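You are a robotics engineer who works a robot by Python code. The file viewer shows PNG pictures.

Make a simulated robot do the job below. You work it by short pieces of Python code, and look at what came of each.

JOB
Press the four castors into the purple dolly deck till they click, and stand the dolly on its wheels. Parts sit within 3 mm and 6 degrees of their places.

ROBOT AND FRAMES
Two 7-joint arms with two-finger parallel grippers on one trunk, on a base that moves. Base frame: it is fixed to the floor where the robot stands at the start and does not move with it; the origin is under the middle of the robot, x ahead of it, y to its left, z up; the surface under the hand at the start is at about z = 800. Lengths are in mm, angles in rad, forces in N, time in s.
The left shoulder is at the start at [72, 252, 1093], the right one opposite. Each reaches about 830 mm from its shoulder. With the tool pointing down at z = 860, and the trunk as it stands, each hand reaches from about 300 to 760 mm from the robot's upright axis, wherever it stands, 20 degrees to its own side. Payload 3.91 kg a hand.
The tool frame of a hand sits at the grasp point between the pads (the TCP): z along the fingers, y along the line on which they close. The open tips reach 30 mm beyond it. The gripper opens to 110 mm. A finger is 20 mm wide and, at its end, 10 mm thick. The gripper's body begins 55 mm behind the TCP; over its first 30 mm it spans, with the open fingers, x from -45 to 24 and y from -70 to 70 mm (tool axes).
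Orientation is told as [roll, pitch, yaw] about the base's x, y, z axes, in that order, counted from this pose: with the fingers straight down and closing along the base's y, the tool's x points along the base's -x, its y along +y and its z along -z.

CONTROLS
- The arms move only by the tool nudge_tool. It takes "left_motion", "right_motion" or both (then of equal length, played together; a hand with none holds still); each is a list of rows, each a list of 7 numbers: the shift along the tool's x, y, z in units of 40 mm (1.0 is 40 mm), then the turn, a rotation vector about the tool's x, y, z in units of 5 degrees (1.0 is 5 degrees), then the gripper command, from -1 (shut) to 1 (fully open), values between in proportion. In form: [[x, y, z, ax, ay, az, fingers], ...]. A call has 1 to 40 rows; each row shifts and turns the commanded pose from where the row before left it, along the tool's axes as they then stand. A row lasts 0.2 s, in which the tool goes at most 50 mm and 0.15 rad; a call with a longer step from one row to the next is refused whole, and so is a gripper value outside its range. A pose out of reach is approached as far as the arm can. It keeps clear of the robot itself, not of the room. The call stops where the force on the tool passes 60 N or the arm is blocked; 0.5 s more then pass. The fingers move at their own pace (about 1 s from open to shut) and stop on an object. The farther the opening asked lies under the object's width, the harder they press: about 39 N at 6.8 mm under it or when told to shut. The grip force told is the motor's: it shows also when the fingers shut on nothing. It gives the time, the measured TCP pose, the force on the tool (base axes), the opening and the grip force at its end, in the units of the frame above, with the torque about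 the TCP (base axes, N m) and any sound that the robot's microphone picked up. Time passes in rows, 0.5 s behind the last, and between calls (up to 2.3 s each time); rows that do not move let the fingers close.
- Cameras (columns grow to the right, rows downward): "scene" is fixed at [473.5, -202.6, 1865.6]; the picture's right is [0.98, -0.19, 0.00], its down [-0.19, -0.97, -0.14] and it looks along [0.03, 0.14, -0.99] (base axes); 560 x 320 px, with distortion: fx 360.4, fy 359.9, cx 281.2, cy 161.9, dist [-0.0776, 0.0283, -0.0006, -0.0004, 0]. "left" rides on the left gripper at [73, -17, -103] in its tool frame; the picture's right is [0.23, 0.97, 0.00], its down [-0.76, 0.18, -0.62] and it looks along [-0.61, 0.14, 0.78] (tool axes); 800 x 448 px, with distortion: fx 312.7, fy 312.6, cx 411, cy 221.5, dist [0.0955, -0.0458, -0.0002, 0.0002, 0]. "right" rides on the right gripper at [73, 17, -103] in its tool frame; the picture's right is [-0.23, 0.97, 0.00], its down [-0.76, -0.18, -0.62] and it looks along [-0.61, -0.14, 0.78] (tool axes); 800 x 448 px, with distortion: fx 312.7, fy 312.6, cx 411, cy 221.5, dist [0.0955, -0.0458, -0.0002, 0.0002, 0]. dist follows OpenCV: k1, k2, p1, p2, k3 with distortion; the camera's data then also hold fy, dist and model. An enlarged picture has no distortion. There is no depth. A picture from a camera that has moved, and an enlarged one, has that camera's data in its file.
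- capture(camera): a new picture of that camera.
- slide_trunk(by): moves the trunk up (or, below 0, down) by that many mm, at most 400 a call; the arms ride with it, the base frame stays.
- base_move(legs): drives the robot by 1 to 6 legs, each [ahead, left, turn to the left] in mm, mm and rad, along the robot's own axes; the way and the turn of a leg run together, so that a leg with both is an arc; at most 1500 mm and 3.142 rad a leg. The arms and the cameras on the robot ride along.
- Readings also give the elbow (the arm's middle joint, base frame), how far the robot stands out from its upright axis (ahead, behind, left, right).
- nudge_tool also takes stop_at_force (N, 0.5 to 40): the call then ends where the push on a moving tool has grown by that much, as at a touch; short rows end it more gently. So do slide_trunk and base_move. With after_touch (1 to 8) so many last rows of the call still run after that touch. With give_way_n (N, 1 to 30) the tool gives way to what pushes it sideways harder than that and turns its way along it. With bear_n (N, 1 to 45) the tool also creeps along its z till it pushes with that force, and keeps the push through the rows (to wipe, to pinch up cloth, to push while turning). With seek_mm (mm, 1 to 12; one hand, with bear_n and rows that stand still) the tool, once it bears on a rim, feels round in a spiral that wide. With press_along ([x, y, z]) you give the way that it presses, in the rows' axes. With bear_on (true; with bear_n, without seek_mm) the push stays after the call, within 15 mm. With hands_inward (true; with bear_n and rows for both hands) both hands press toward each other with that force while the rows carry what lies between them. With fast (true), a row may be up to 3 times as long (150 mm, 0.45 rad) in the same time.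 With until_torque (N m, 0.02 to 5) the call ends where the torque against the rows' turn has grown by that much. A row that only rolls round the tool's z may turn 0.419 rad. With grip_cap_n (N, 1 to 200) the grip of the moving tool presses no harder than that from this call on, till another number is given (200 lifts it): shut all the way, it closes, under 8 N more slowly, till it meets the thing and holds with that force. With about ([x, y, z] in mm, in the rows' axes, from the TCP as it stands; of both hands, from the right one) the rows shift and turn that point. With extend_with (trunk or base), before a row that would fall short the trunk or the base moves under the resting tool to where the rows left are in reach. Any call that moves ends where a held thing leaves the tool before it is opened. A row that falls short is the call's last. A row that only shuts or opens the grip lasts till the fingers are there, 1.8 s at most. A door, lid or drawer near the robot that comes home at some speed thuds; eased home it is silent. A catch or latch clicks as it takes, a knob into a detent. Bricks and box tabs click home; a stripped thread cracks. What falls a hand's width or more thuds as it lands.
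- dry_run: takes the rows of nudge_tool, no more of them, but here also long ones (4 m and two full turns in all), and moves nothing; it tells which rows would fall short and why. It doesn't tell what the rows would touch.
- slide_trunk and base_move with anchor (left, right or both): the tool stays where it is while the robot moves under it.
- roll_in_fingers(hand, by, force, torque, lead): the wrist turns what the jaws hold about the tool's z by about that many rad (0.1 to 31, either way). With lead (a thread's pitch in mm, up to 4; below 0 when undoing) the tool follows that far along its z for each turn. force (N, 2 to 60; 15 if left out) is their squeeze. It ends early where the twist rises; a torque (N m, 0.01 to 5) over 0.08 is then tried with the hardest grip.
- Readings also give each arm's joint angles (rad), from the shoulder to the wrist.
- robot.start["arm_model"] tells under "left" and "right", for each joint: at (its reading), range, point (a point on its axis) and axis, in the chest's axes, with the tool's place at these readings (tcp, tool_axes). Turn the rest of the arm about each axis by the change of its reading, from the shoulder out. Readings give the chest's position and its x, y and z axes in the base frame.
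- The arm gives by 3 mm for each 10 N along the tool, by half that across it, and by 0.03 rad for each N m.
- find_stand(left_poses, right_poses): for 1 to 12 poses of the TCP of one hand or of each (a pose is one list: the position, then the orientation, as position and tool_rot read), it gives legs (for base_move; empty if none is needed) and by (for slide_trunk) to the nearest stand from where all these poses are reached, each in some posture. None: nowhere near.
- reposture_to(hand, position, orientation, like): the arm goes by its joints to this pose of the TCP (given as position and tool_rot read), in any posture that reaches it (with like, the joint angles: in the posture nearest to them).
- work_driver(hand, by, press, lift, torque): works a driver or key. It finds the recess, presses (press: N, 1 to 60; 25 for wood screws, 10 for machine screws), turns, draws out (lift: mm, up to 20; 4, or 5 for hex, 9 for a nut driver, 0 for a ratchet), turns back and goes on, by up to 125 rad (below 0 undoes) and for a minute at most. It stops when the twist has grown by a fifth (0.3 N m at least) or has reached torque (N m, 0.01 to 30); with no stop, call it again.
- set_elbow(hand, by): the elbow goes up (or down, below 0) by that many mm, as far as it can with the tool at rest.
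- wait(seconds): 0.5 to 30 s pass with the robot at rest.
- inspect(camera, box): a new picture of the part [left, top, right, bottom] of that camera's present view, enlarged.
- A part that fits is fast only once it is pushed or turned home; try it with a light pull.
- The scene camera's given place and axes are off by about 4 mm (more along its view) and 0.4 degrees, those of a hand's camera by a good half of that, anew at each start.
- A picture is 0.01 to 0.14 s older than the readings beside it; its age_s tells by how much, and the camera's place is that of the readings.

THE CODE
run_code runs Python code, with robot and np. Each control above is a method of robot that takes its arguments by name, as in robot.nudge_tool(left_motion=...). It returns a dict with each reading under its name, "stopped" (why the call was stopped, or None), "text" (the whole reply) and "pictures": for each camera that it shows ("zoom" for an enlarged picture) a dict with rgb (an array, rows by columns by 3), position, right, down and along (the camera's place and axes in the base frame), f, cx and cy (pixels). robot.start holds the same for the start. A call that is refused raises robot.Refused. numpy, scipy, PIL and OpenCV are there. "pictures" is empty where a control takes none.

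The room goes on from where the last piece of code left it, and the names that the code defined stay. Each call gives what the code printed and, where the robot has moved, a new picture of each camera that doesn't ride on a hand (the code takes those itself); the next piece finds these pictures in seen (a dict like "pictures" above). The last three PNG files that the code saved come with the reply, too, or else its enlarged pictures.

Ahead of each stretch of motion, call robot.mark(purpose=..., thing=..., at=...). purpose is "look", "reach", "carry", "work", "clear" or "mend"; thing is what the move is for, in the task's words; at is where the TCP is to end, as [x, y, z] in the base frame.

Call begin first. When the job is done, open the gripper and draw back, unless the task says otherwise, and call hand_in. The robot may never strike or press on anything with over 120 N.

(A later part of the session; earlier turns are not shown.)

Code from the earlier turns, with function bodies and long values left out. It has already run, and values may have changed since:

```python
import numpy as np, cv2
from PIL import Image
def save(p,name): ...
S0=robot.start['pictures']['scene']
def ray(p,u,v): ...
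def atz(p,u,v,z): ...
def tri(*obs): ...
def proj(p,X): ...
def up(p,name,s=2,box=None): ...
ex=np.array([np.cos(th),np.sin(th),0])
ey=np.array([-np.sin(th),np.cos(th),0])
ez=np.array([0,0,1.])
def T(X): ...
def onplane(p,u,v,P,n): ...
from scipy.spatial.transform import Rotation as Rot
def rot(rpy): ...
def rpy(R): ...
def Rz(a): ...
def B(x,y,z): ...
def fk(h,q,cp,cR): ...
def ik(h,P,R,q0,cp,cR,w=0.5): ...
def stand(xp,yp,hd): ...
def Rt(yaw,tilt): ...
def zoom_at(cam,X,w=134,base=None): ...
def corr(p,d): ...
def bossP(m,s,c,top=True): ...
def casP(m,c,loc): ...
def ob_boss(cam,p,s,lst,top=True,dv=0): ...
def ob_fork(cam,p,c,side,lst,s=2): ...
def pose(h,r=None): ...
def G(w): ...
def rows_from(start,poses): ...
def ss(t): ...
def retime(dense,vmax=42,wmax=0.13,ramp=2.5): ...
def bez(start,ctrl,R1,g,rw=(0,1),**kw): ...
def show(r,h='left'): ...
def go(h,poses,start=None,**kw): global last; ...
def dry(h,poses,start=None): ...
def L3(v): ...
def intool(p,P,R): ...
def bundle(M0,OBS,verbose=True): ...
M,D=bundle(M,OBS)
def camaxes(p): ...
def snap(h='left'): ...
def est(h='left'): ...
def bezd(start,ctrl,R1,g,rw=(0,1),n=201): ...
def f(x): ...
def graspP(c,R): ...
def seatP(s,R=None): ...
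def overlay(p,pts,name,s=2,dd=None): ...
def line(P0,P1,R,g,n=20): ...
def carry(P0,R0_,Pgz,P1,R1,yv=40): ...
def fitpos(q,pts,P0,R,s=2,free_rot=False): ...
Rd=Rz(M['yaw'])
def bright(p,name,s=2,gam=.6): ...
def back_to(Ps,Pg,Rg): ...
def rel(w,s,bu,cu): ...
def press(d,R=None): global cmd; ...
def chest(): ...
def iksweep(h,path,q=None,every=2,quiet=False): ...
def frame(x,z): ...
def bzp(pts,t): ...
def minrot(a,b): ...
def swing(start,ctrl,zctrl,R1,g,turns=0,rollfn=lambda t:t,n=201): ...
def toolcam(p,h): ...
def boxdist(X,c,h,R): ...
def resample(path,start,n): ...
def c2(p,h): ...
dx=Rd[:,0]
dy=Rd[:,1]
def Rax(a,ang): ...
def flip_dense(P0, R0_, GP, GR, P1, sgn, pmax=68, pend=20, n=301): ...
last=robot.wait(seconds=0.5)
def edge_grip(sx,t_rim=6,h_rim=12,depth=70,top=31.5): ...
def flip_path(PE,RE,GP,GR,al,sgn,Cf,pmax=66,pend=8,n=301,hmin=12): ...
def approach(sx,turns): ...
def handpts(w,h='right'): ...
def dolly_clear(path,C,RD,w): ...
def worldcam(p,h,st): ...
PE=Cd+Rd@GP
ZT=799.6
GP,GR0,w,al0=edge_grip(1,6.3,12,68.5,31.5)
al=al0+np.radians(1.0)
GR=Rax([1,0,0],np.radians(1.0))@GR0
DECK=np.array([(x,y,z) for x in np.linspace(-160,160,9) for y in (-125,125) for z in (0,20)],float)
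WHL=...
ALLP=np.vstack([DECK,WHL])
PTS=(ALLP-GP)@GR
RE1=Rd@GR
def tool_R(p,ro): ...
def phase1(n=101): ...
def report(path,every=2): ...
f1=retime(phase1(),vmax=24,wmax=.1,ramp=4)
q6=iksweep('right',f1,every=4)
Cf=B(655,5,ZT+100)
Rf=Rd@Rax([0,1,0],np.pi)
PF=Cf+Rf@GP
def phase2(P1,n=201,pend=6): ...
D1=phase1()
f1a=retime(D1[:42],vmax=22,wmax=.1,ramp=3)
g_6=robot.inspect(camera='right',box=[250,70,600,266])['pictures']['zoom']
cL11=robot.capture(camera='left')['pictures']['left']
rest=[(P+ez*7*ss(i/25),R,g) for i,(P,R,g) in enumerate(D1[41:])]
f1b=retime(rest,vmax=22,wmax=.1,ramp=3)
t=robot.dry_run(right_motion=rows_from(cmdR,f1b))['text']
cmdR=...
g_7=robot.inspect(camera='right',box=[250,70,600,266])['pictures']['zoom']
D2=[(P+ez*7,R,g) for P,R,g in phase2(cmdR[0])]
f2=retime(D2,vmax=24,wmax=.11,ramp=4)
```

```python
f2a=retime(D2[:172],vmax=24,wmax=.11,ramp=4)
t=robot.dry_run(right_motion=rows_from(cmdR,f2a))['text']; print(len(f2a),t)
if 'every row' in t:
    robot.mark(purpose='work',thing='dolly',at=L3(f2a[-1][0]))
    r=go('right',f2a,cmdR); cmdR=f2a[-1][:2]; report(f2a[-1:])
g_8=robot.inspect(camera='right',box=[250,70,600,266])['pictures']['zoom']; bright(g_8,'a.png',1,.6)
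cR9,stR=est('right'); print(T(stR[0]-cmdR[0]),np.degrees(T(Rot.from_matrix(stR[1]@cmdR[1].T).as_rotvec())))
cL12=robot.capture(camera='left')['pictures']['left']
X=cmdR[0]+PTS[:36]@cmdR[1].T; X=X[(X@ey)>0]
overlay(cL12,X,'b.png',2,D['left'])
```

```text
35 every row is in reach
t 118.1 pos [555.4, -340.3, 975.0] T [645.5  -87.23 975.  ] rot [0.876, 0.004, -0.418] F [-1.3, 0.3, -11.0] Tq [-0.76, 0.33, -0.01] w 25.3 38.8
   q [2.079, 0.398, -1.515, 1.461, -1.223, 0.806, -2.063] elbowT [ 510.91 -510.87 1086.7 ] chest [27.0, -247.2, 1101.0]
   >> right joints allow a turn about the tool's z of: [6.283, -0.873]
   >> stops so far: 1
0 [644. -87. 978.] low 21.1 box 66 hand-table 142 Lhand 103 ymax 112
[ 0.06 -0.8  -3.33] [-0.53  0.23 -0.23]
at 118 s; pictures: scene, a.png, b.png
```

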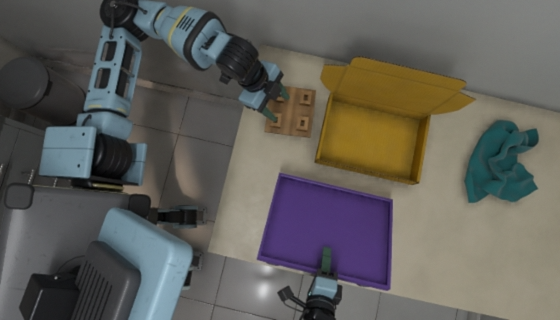

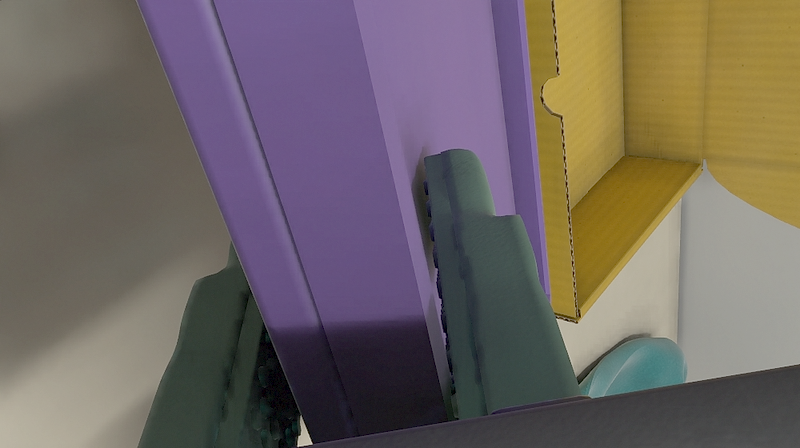

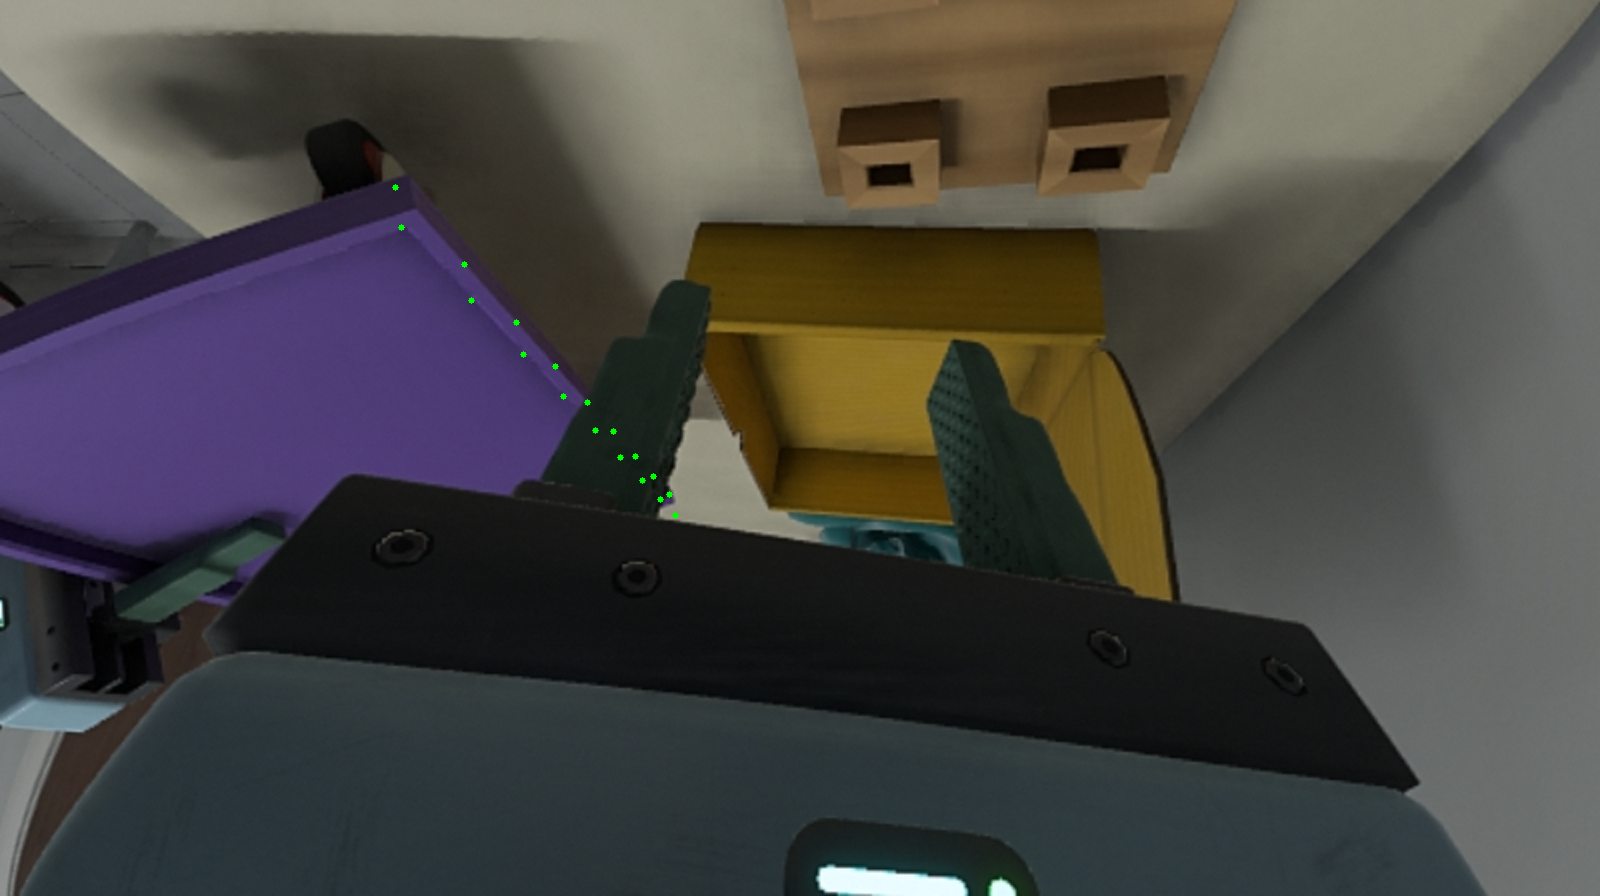

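```python
RF=Rf@Rax([1,0,0],np.radians(0.5))@GR0
def phase3(n=101):
    P0,R0_=cmdR; rv=Rot.from_matrix(RF@R0_.T).as_rotvec(); out=[]
    for t in np.linspace(0,1,n):
        R=Rot.from_rotvec(rv*t).as_matrix()@R0_; P=P0+(PF-P0)*ss(t); P[2]=ZT-(PTS@R.T)[:,2].min()+21.1-9*t; out.append((P,R,-1))
    return out
f3=retime(phase3(),vmax=20,wmax=.09,ramp=3); report(f3)
down=[(PF+ez*d,RF,-1) for d in (8,4,1,-1)]
t=robot.dry_run(right_motion=rows_from(cmdR,f3+down+[(PF-110*RF[:,2],RF,0)]))['text']; print(t)
if 'every row' in t:
    robot.mark(purpose='carry',thing='dolly',at=L3(PF))
    r=go('right',f3,cmdR); cmdR=f3[-1][:2]
    if not r['stopped']:
        r=go('right',down,cmdR,stop_at_force=14); cmdR=down[-1][:2] if not r['stopped'] else est('right')[1]
print(T(PF))
cL13=robot.capture(camera='left')['pictures']['left']; up(cL13,'a.png')
bright(robot.capture(camera='right')['pictures']['right'],'b.png',2,.7)
```

```text
0 [644. -87. 976.] low 20.8 box 65 hand-table 140 Lhand 102 ymax 113
2 [646. -86. 959.] low 18.9 box 59 hand-table 124 Lhand 93 ymax 121
4 [651. -85. 931.] low 15.8 box 50 hand-table 97 Lhand 83 ymax 129
6 [655. -83. 902.] low 13.1 box 47 hand-table 58 Lhand 80 ymax 131
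8 [655. -83. 893.] low 12.1 box 48 hand-table 45 Lhand 80 ymax 130
every row is in reach
t 120.4 pos [564.9, -341.8, 889.8] T [654.79 -84.77 889.8 ] rot [1.361, 0.002, -0.423] F [-0.2, -0.8, -10.9] Tq [-0.94, 0.45, 0.03] w 25.3 39.3
   q [1.534, 0.386, -1.15, 1.36, -0.997, 0.613, -2.735] elbowT [ 469.95 -514.4   931.5 ] chest [27.0, -247.2, 1101.0]
   >> right joints allow a turn about the tool's z of: [6.283, -0.349]
   >> stops so far: 1
t 121.4 pos [566.0, -343.8, 884.6] T [656.61 -86.16 884.6 ] rot [1.379, -0.003, -0.424] F [-0.7, -2.1, 3.2] Tq [-0.72, 0.42, -0.12] w 25.3 38.9
   q [1.504, 0.377, -1.126, 1.344, -0.986, 0.623, -2.779] elbowT [ 463.88 -513.03  924.  ] chest [25.0, -246.8, 1100.7]
   >> right joints allow a turn about the tool's z of: [6.283, -0.349]
   >> stops so far: 1
[655.21 -83.37 880.77]
at 122 s; pictures: scene, a.png, b.png
```

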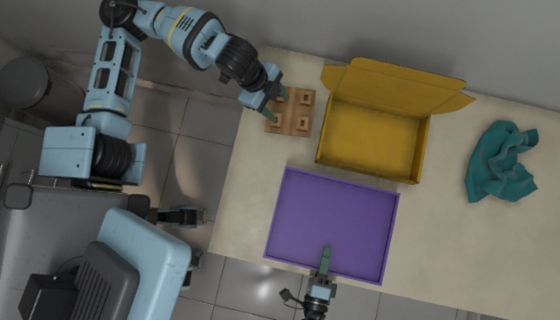

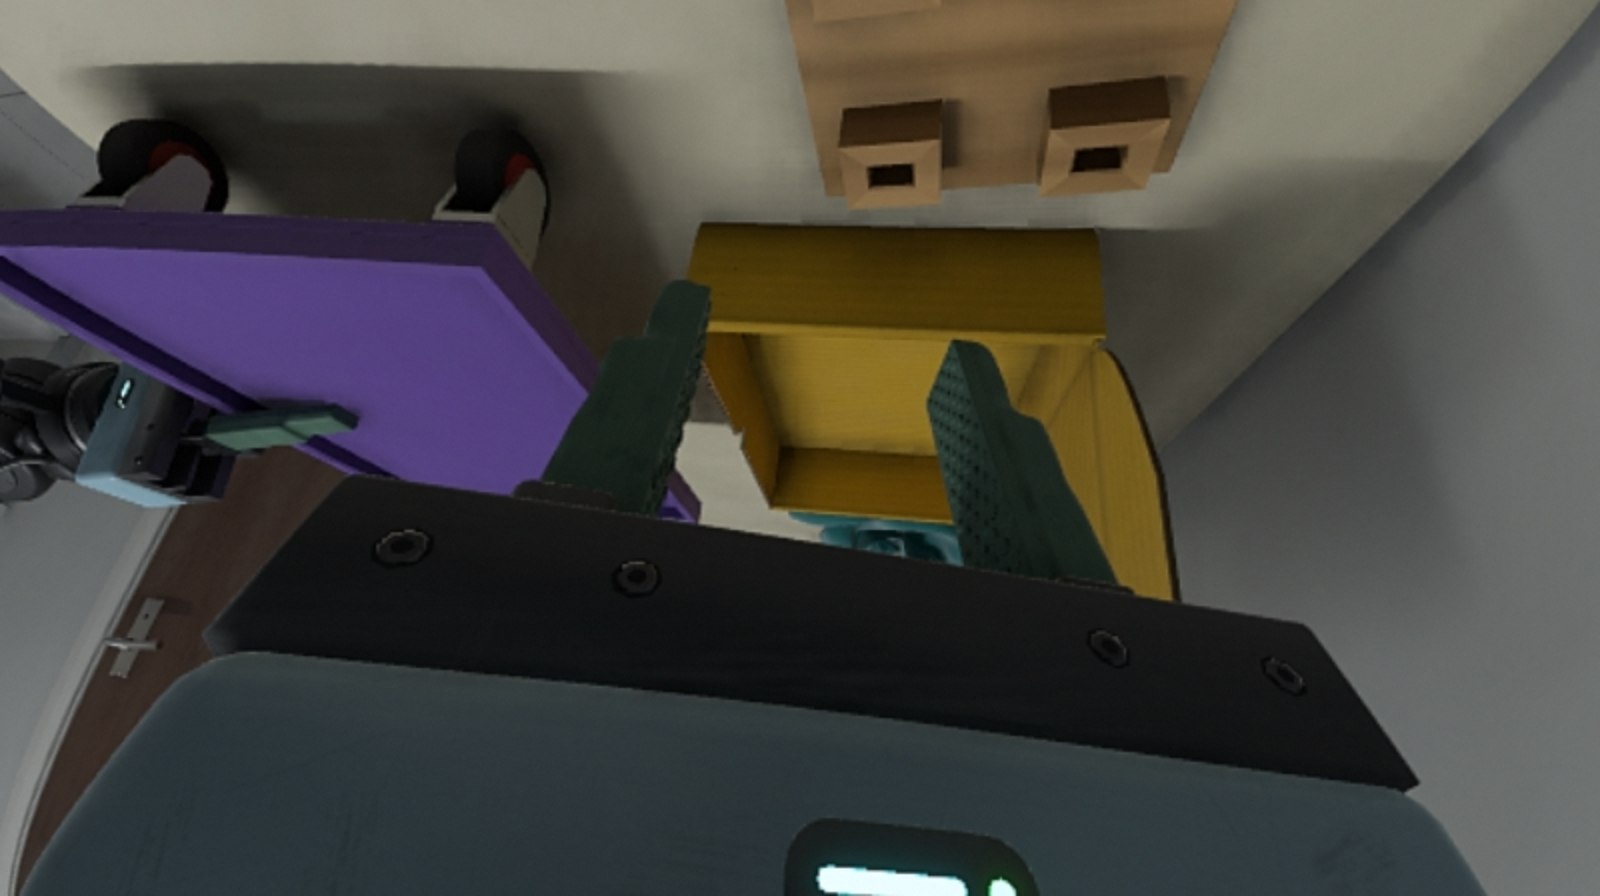

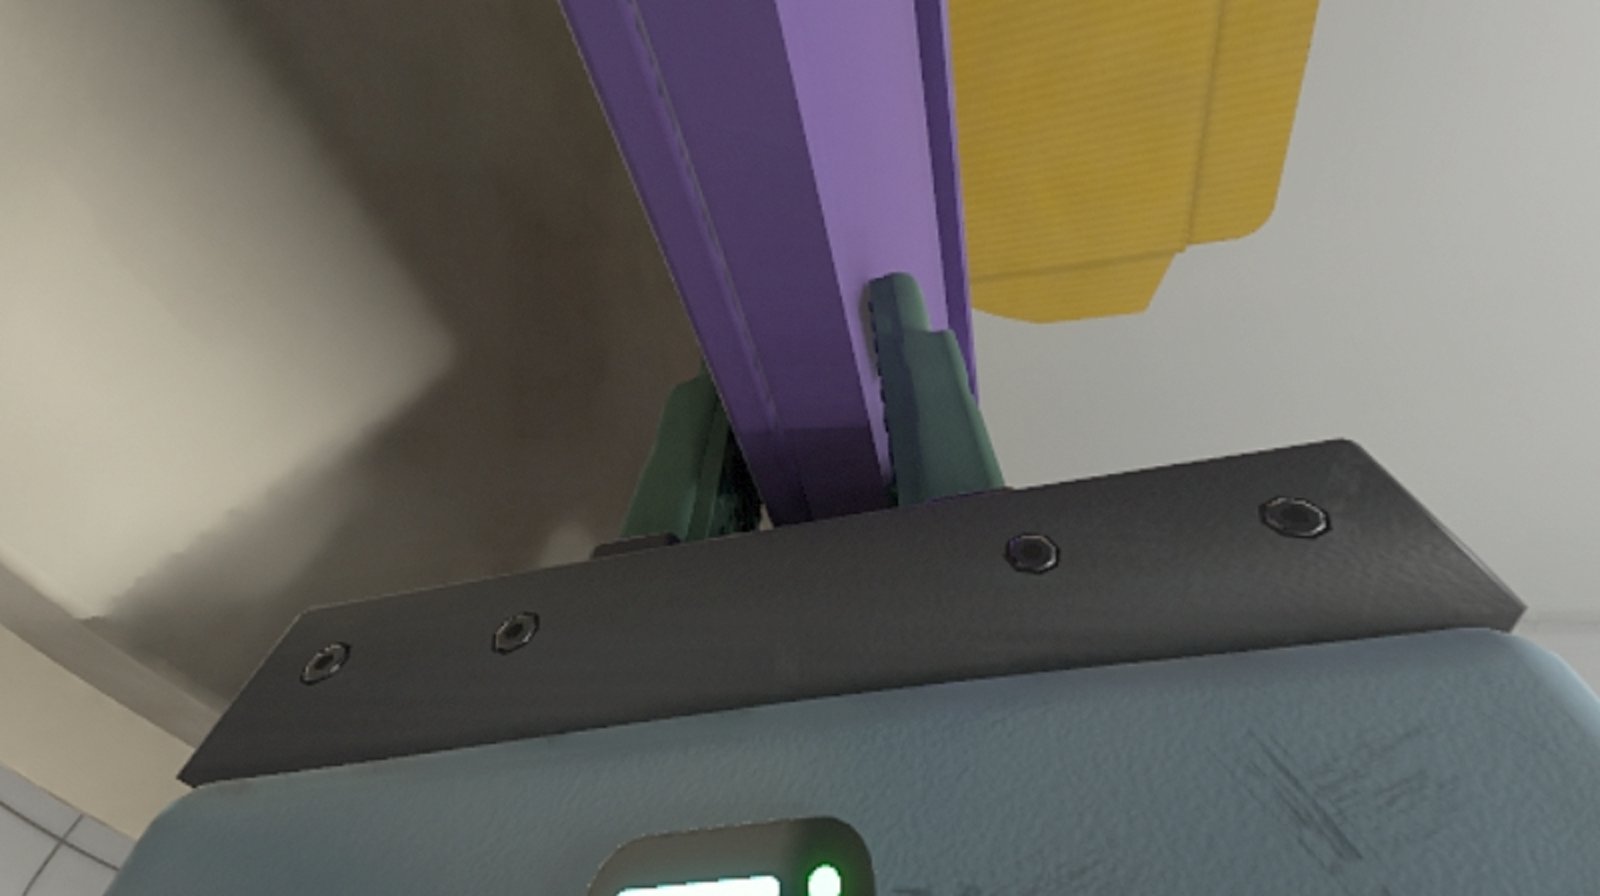

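```python
R2=Rax(dx,-np.radians(1.2))@RF; P2=cmdR[0]+1.5*ez+1.2*dy
r=go('right',[((cmdR[0]+P2)/2,Rax(dx,-np.radians(.6))@RF,-1),(P2,R2,-1)],cmdR); cmdR=(P2,R2)
print(T(r['right_torque']))
```

```text
t 122.1 pos [566.3, -343.9, 884.6] T [656.92 -86.13 884.6 ] rot [1.377, -0.001, -0.424] F [-2.1, -3.8, 1.4] Tq [-0.34, -0.1, -0.14] w 25.3 39.1
   q [1.508, 0.375, -1.127, 1.344, -0.988, 0.621, -2.777] elbowT [ 463.88 -513.03  924.  ] chest [25.1, -247.2, 1100.5]
   >> right joints allow a turn about the tool's z of: [6.283, -0.349]
   >> stops so far: 1
[-0.27 -0.23 -0.14]
at 122 s; pictures: scene
```

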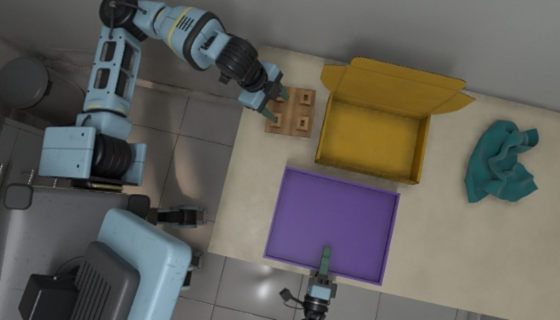

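```python
Pb=P2+1.5*ez-150*R2[:,2]
robot.mark(purpose='clear',thing='dolly',at=L3(Pb))
r=go('right',[(P2,R2,G(60))],cmdR)
if last['right_gripper_width']>55:
    path=retime(line(P2,Pb,R2,G(60)),vmax=28,ramp=3)
    t=robot.dry_run(right_motion=rows_from(cmdR,path))['text']; print(t)
    if 'every row' in t: r=go('right',path,cmdR); cmdR=path[-1][:2]
cRf=robot.capture(camera='right')['pictures']['right']; bright(cRf,'a.png',2,.6)
cLf=robot.capture(camera='left')['pictures']['left']
bright(robot.inspect(camera='left',box=[10,20,310,188])['pictures']['zoom'],'b.png',2,.6)
sf=robot.capture(camera='scene')['pictures']['scene']
Image.fromarray(cv2.resize(np.vstack([S0['rgb'][40:,200:],sf['rgb'][40:,200:]]),None,fx=2,fy=2,interpolation=cv2.INTER_CUBIC)).save('c.png')
```

```text
t 123.7 pos [566.5, -344.3, 884.7] T [657.27 -86.41 884.7 ] rot [1.377, -0.001, -0.424] F [0.4, -0.4, 0.1] Tq [0.04, 0.01, 0.01] w 60.2 0.0
   q [1.504, 0.377, -1.124, 1.344, -0.988, 0.625, -2.775] elbowT [ 463.88 -513.03  924.  ] chest [25.4, -246.8, 1100.5]
   >> left_mean force: [0.23, 0.06, -0.15]
   >> right_mean force: [0.11, -0.05, -1.31]
   >> right joints allow a turn about the tool's z of: [6.283, -0.349]
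   >> stops so far: 1
every row is in reach
t 125.9 pos [506.2, -475.2, 914.5] T [ 654.92 -230.51  914.5 ] rot [1.351, 0.001, -0.415] F [0.0, 0.6, -0.2] Tq [0.02, 0.01, -0.02] w 60.2 0.0
   q [1.456, 0.733, -1.007, 1.573, -0.873, 0.785, -2.784] elbowT [ 431.46 -629.09  943.5 ] chest [25.8, -247.0, 1099.2]
   >> right joints allow a turn about the tool's z of: [6.283, -0.349]
   >> stops so far: 1
at 126 s; pictures: scene, a.png, b.png, c.png
```

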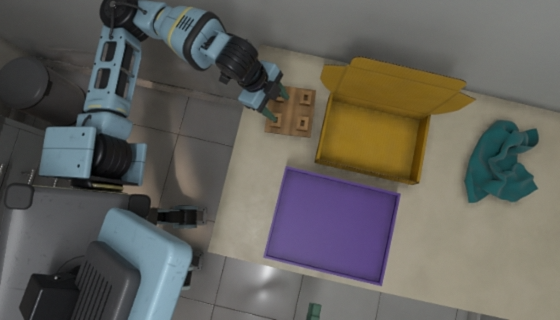

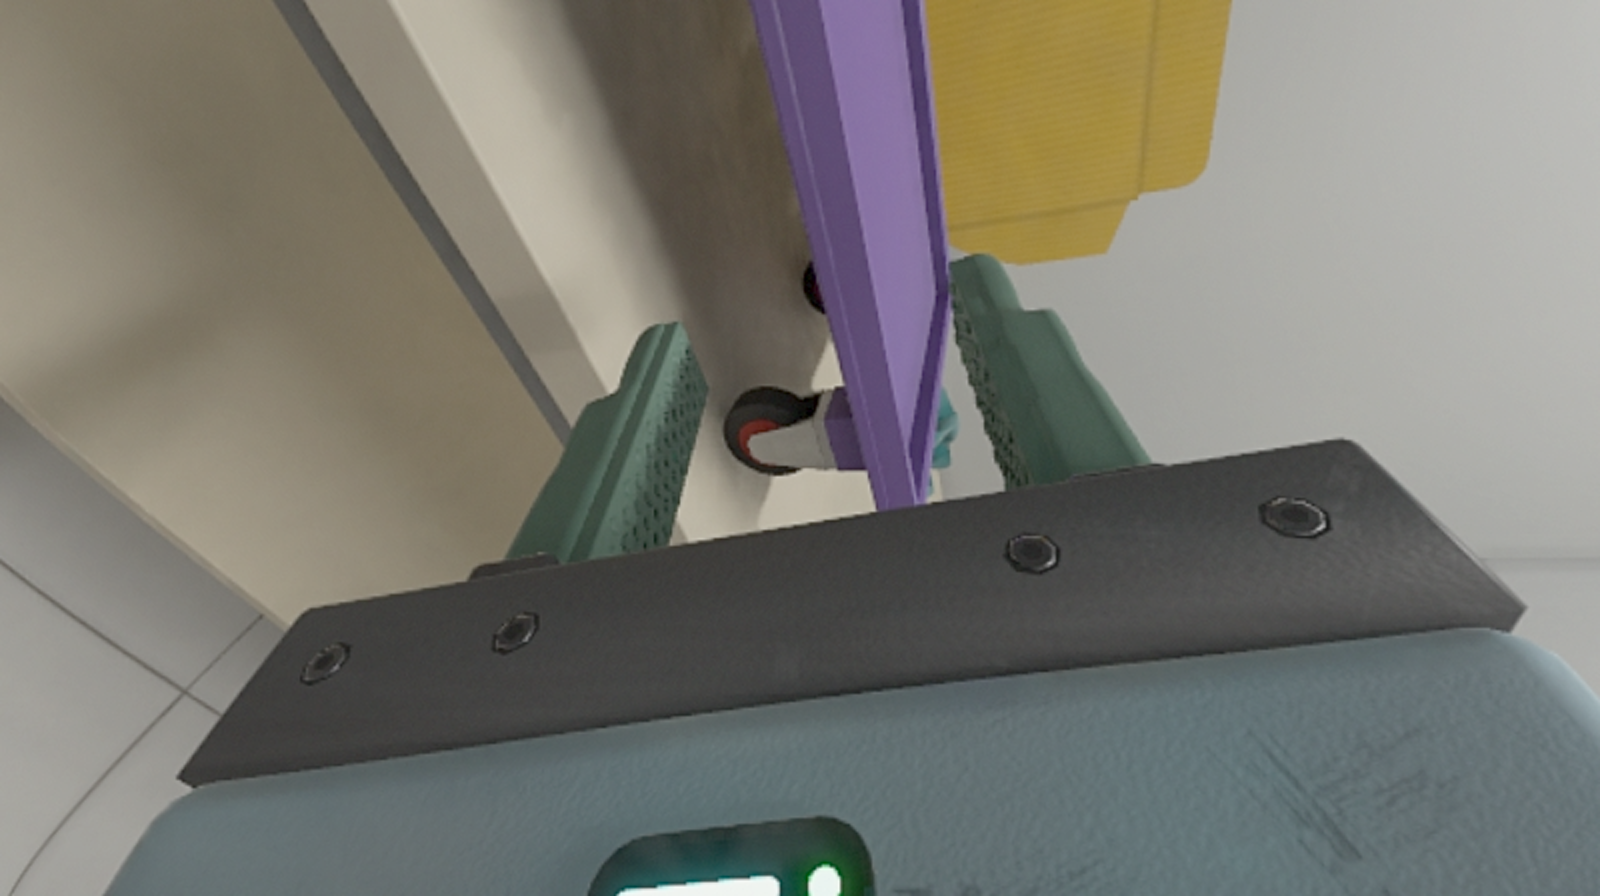

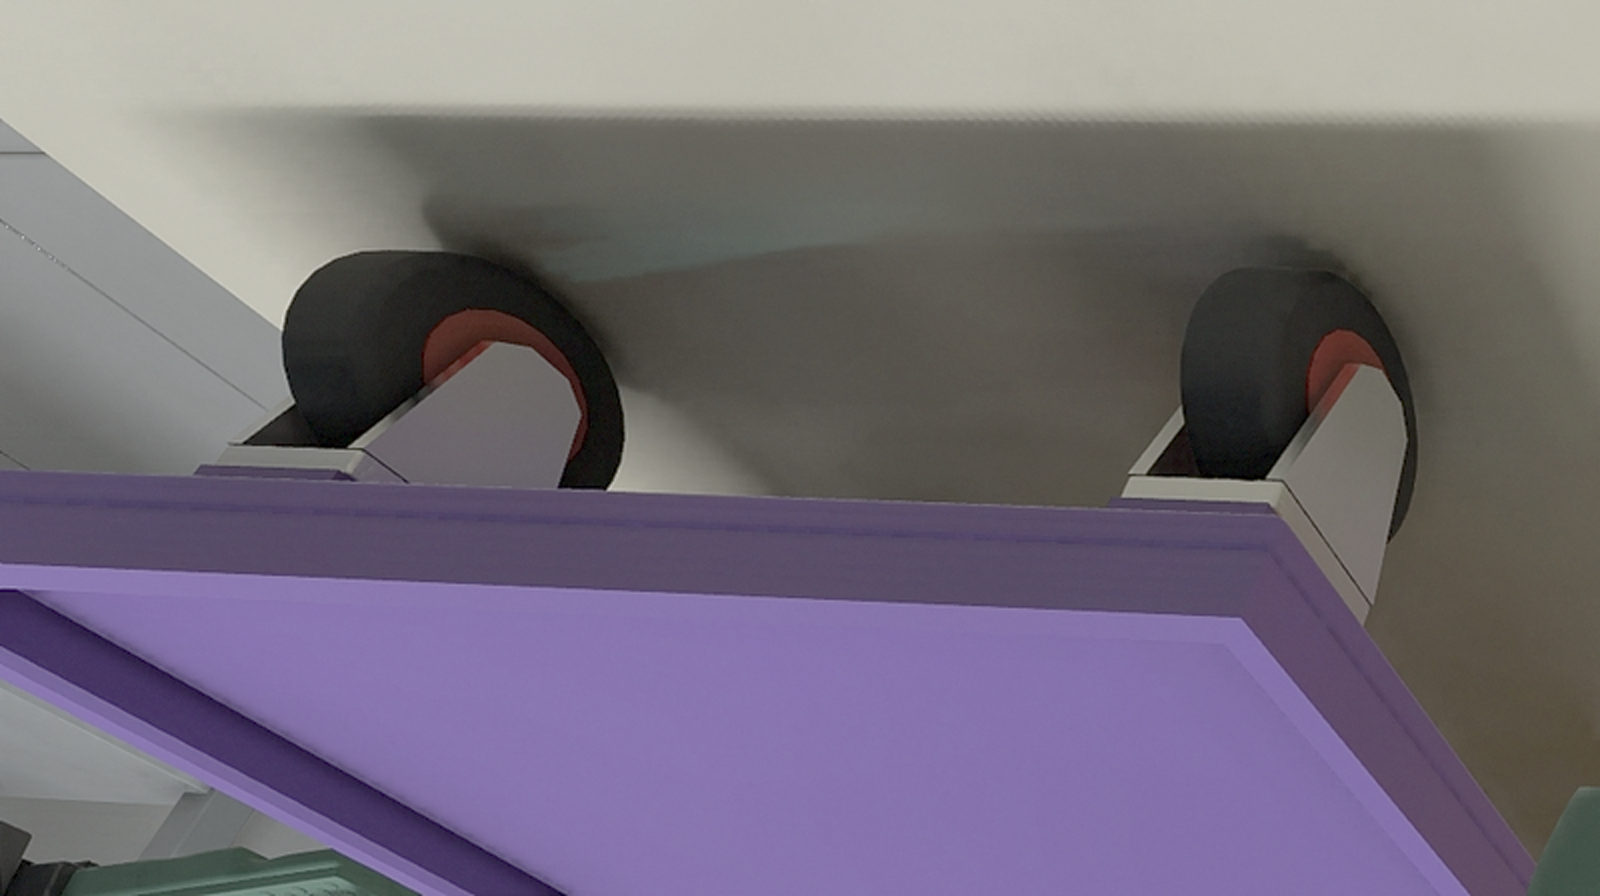

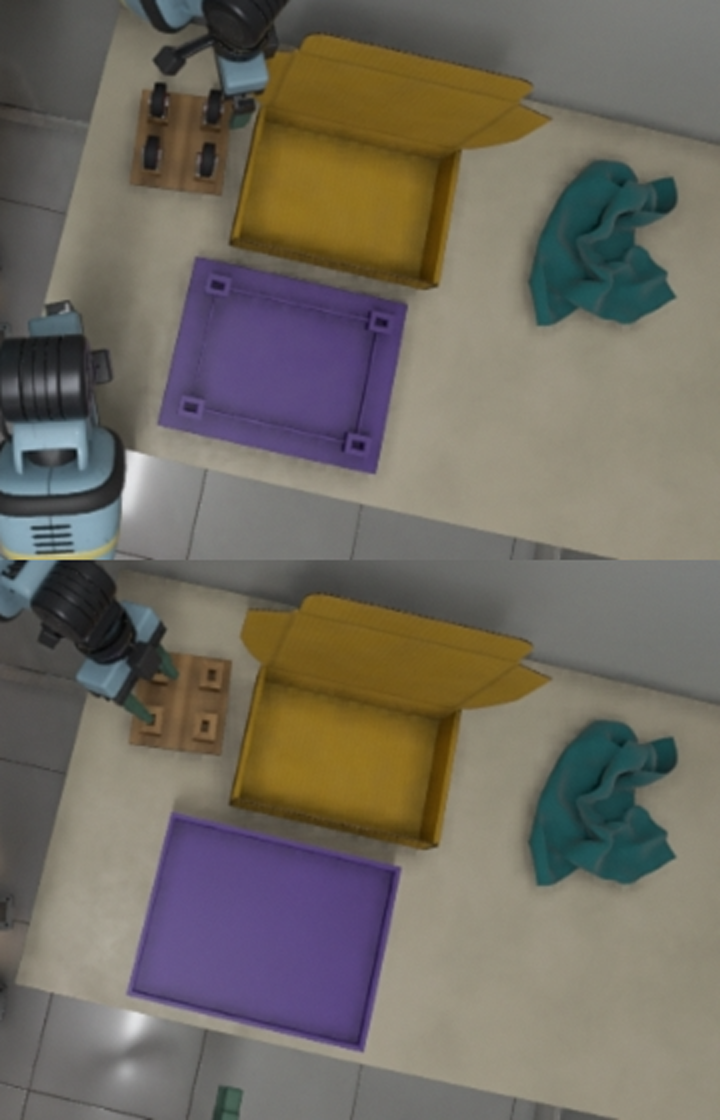

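```python
h_1=robot.inspect(camera='right',box=[300,120,530,249])['pictures']['zoom']; bright(h_1,'a.png',2,.55)
h_2=robot.inspect(camera='scene',box=[220,160,445,289])['pictures']['zoom']; up(h_2,'b.png')
im=h_2['rgb'].astype(int); m=((im[...,2]-im[...,1])>25).astype(np.uint8)
cn=max(cv2.findContours(m,cv2.RETR_EXTERNAL,cv2.CHAIN_APPROX_NONE)[0],key=cv2.contourArea); ap=cv2.approxPolyDP(cn,8,True)[:,0]
cs=np.array([atz(corr(h_2,D['scene']),u,v,902) for u,v in ap]); print([T(c) for c in cs],T(cs.mean(0)),np.linalg.norm(cs-np.roll(cs,1,0),axis=1))
```

```text
[array([497.59, 131.3 , 902.  ]), array([ 495.75, -116.44,  902.  ]), array([ 813.44, -119.79,  902.  ]), array([816.  , 128.22, 902.  ])] [655.69   5.82 902.  ] [318.42 247.75 317.71 248.03]
at 126 s; pictures: a.png, b.png
```

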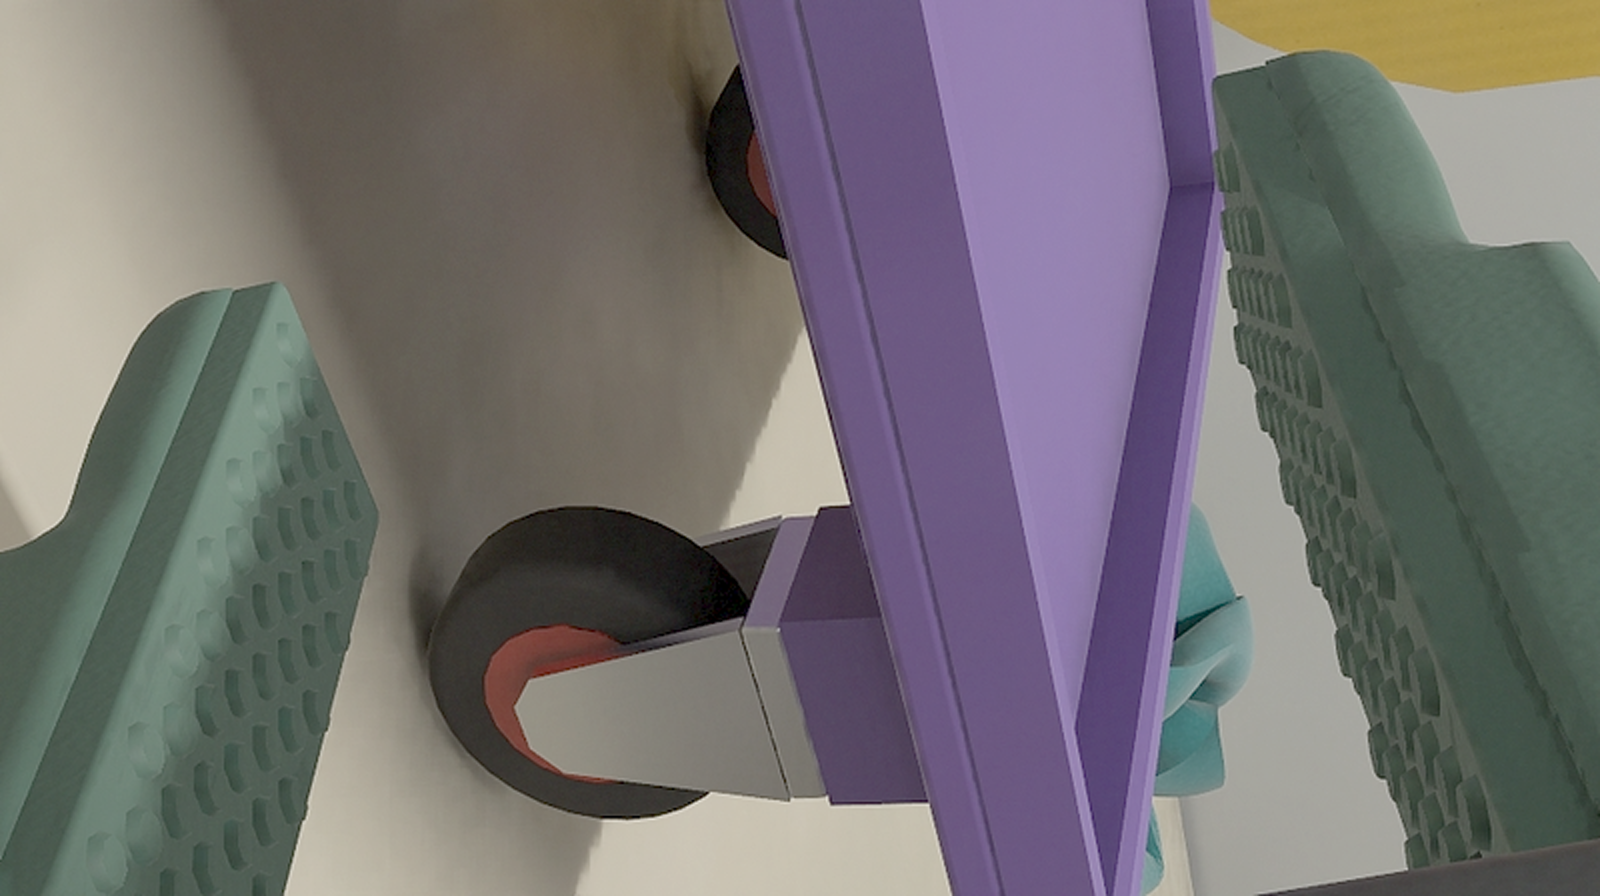

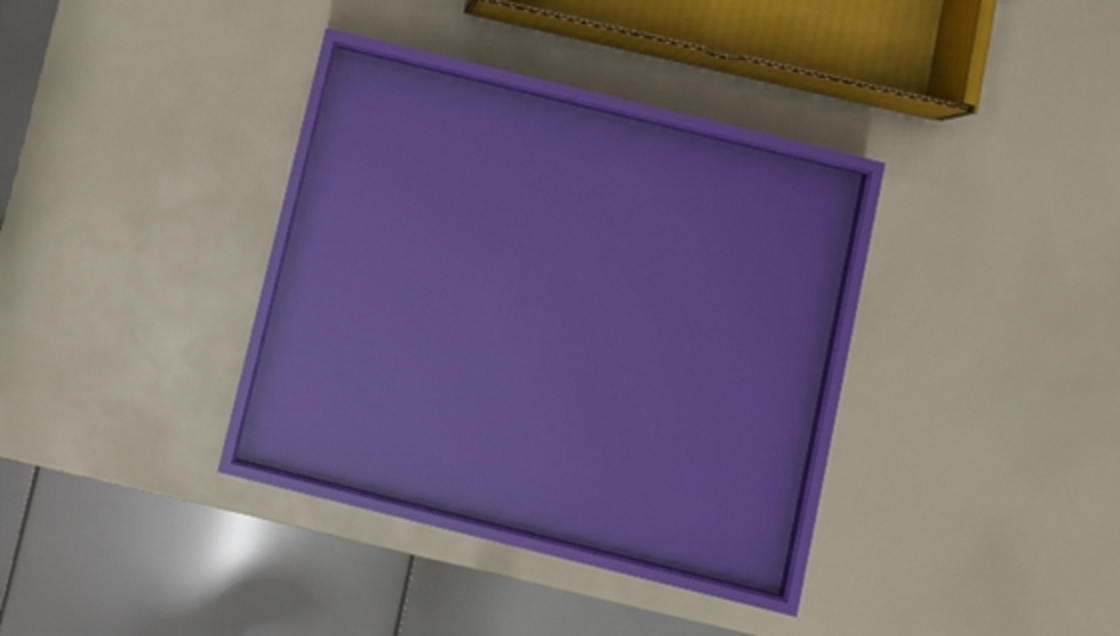

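Request:
hand_in()

```text
Handed in.
```

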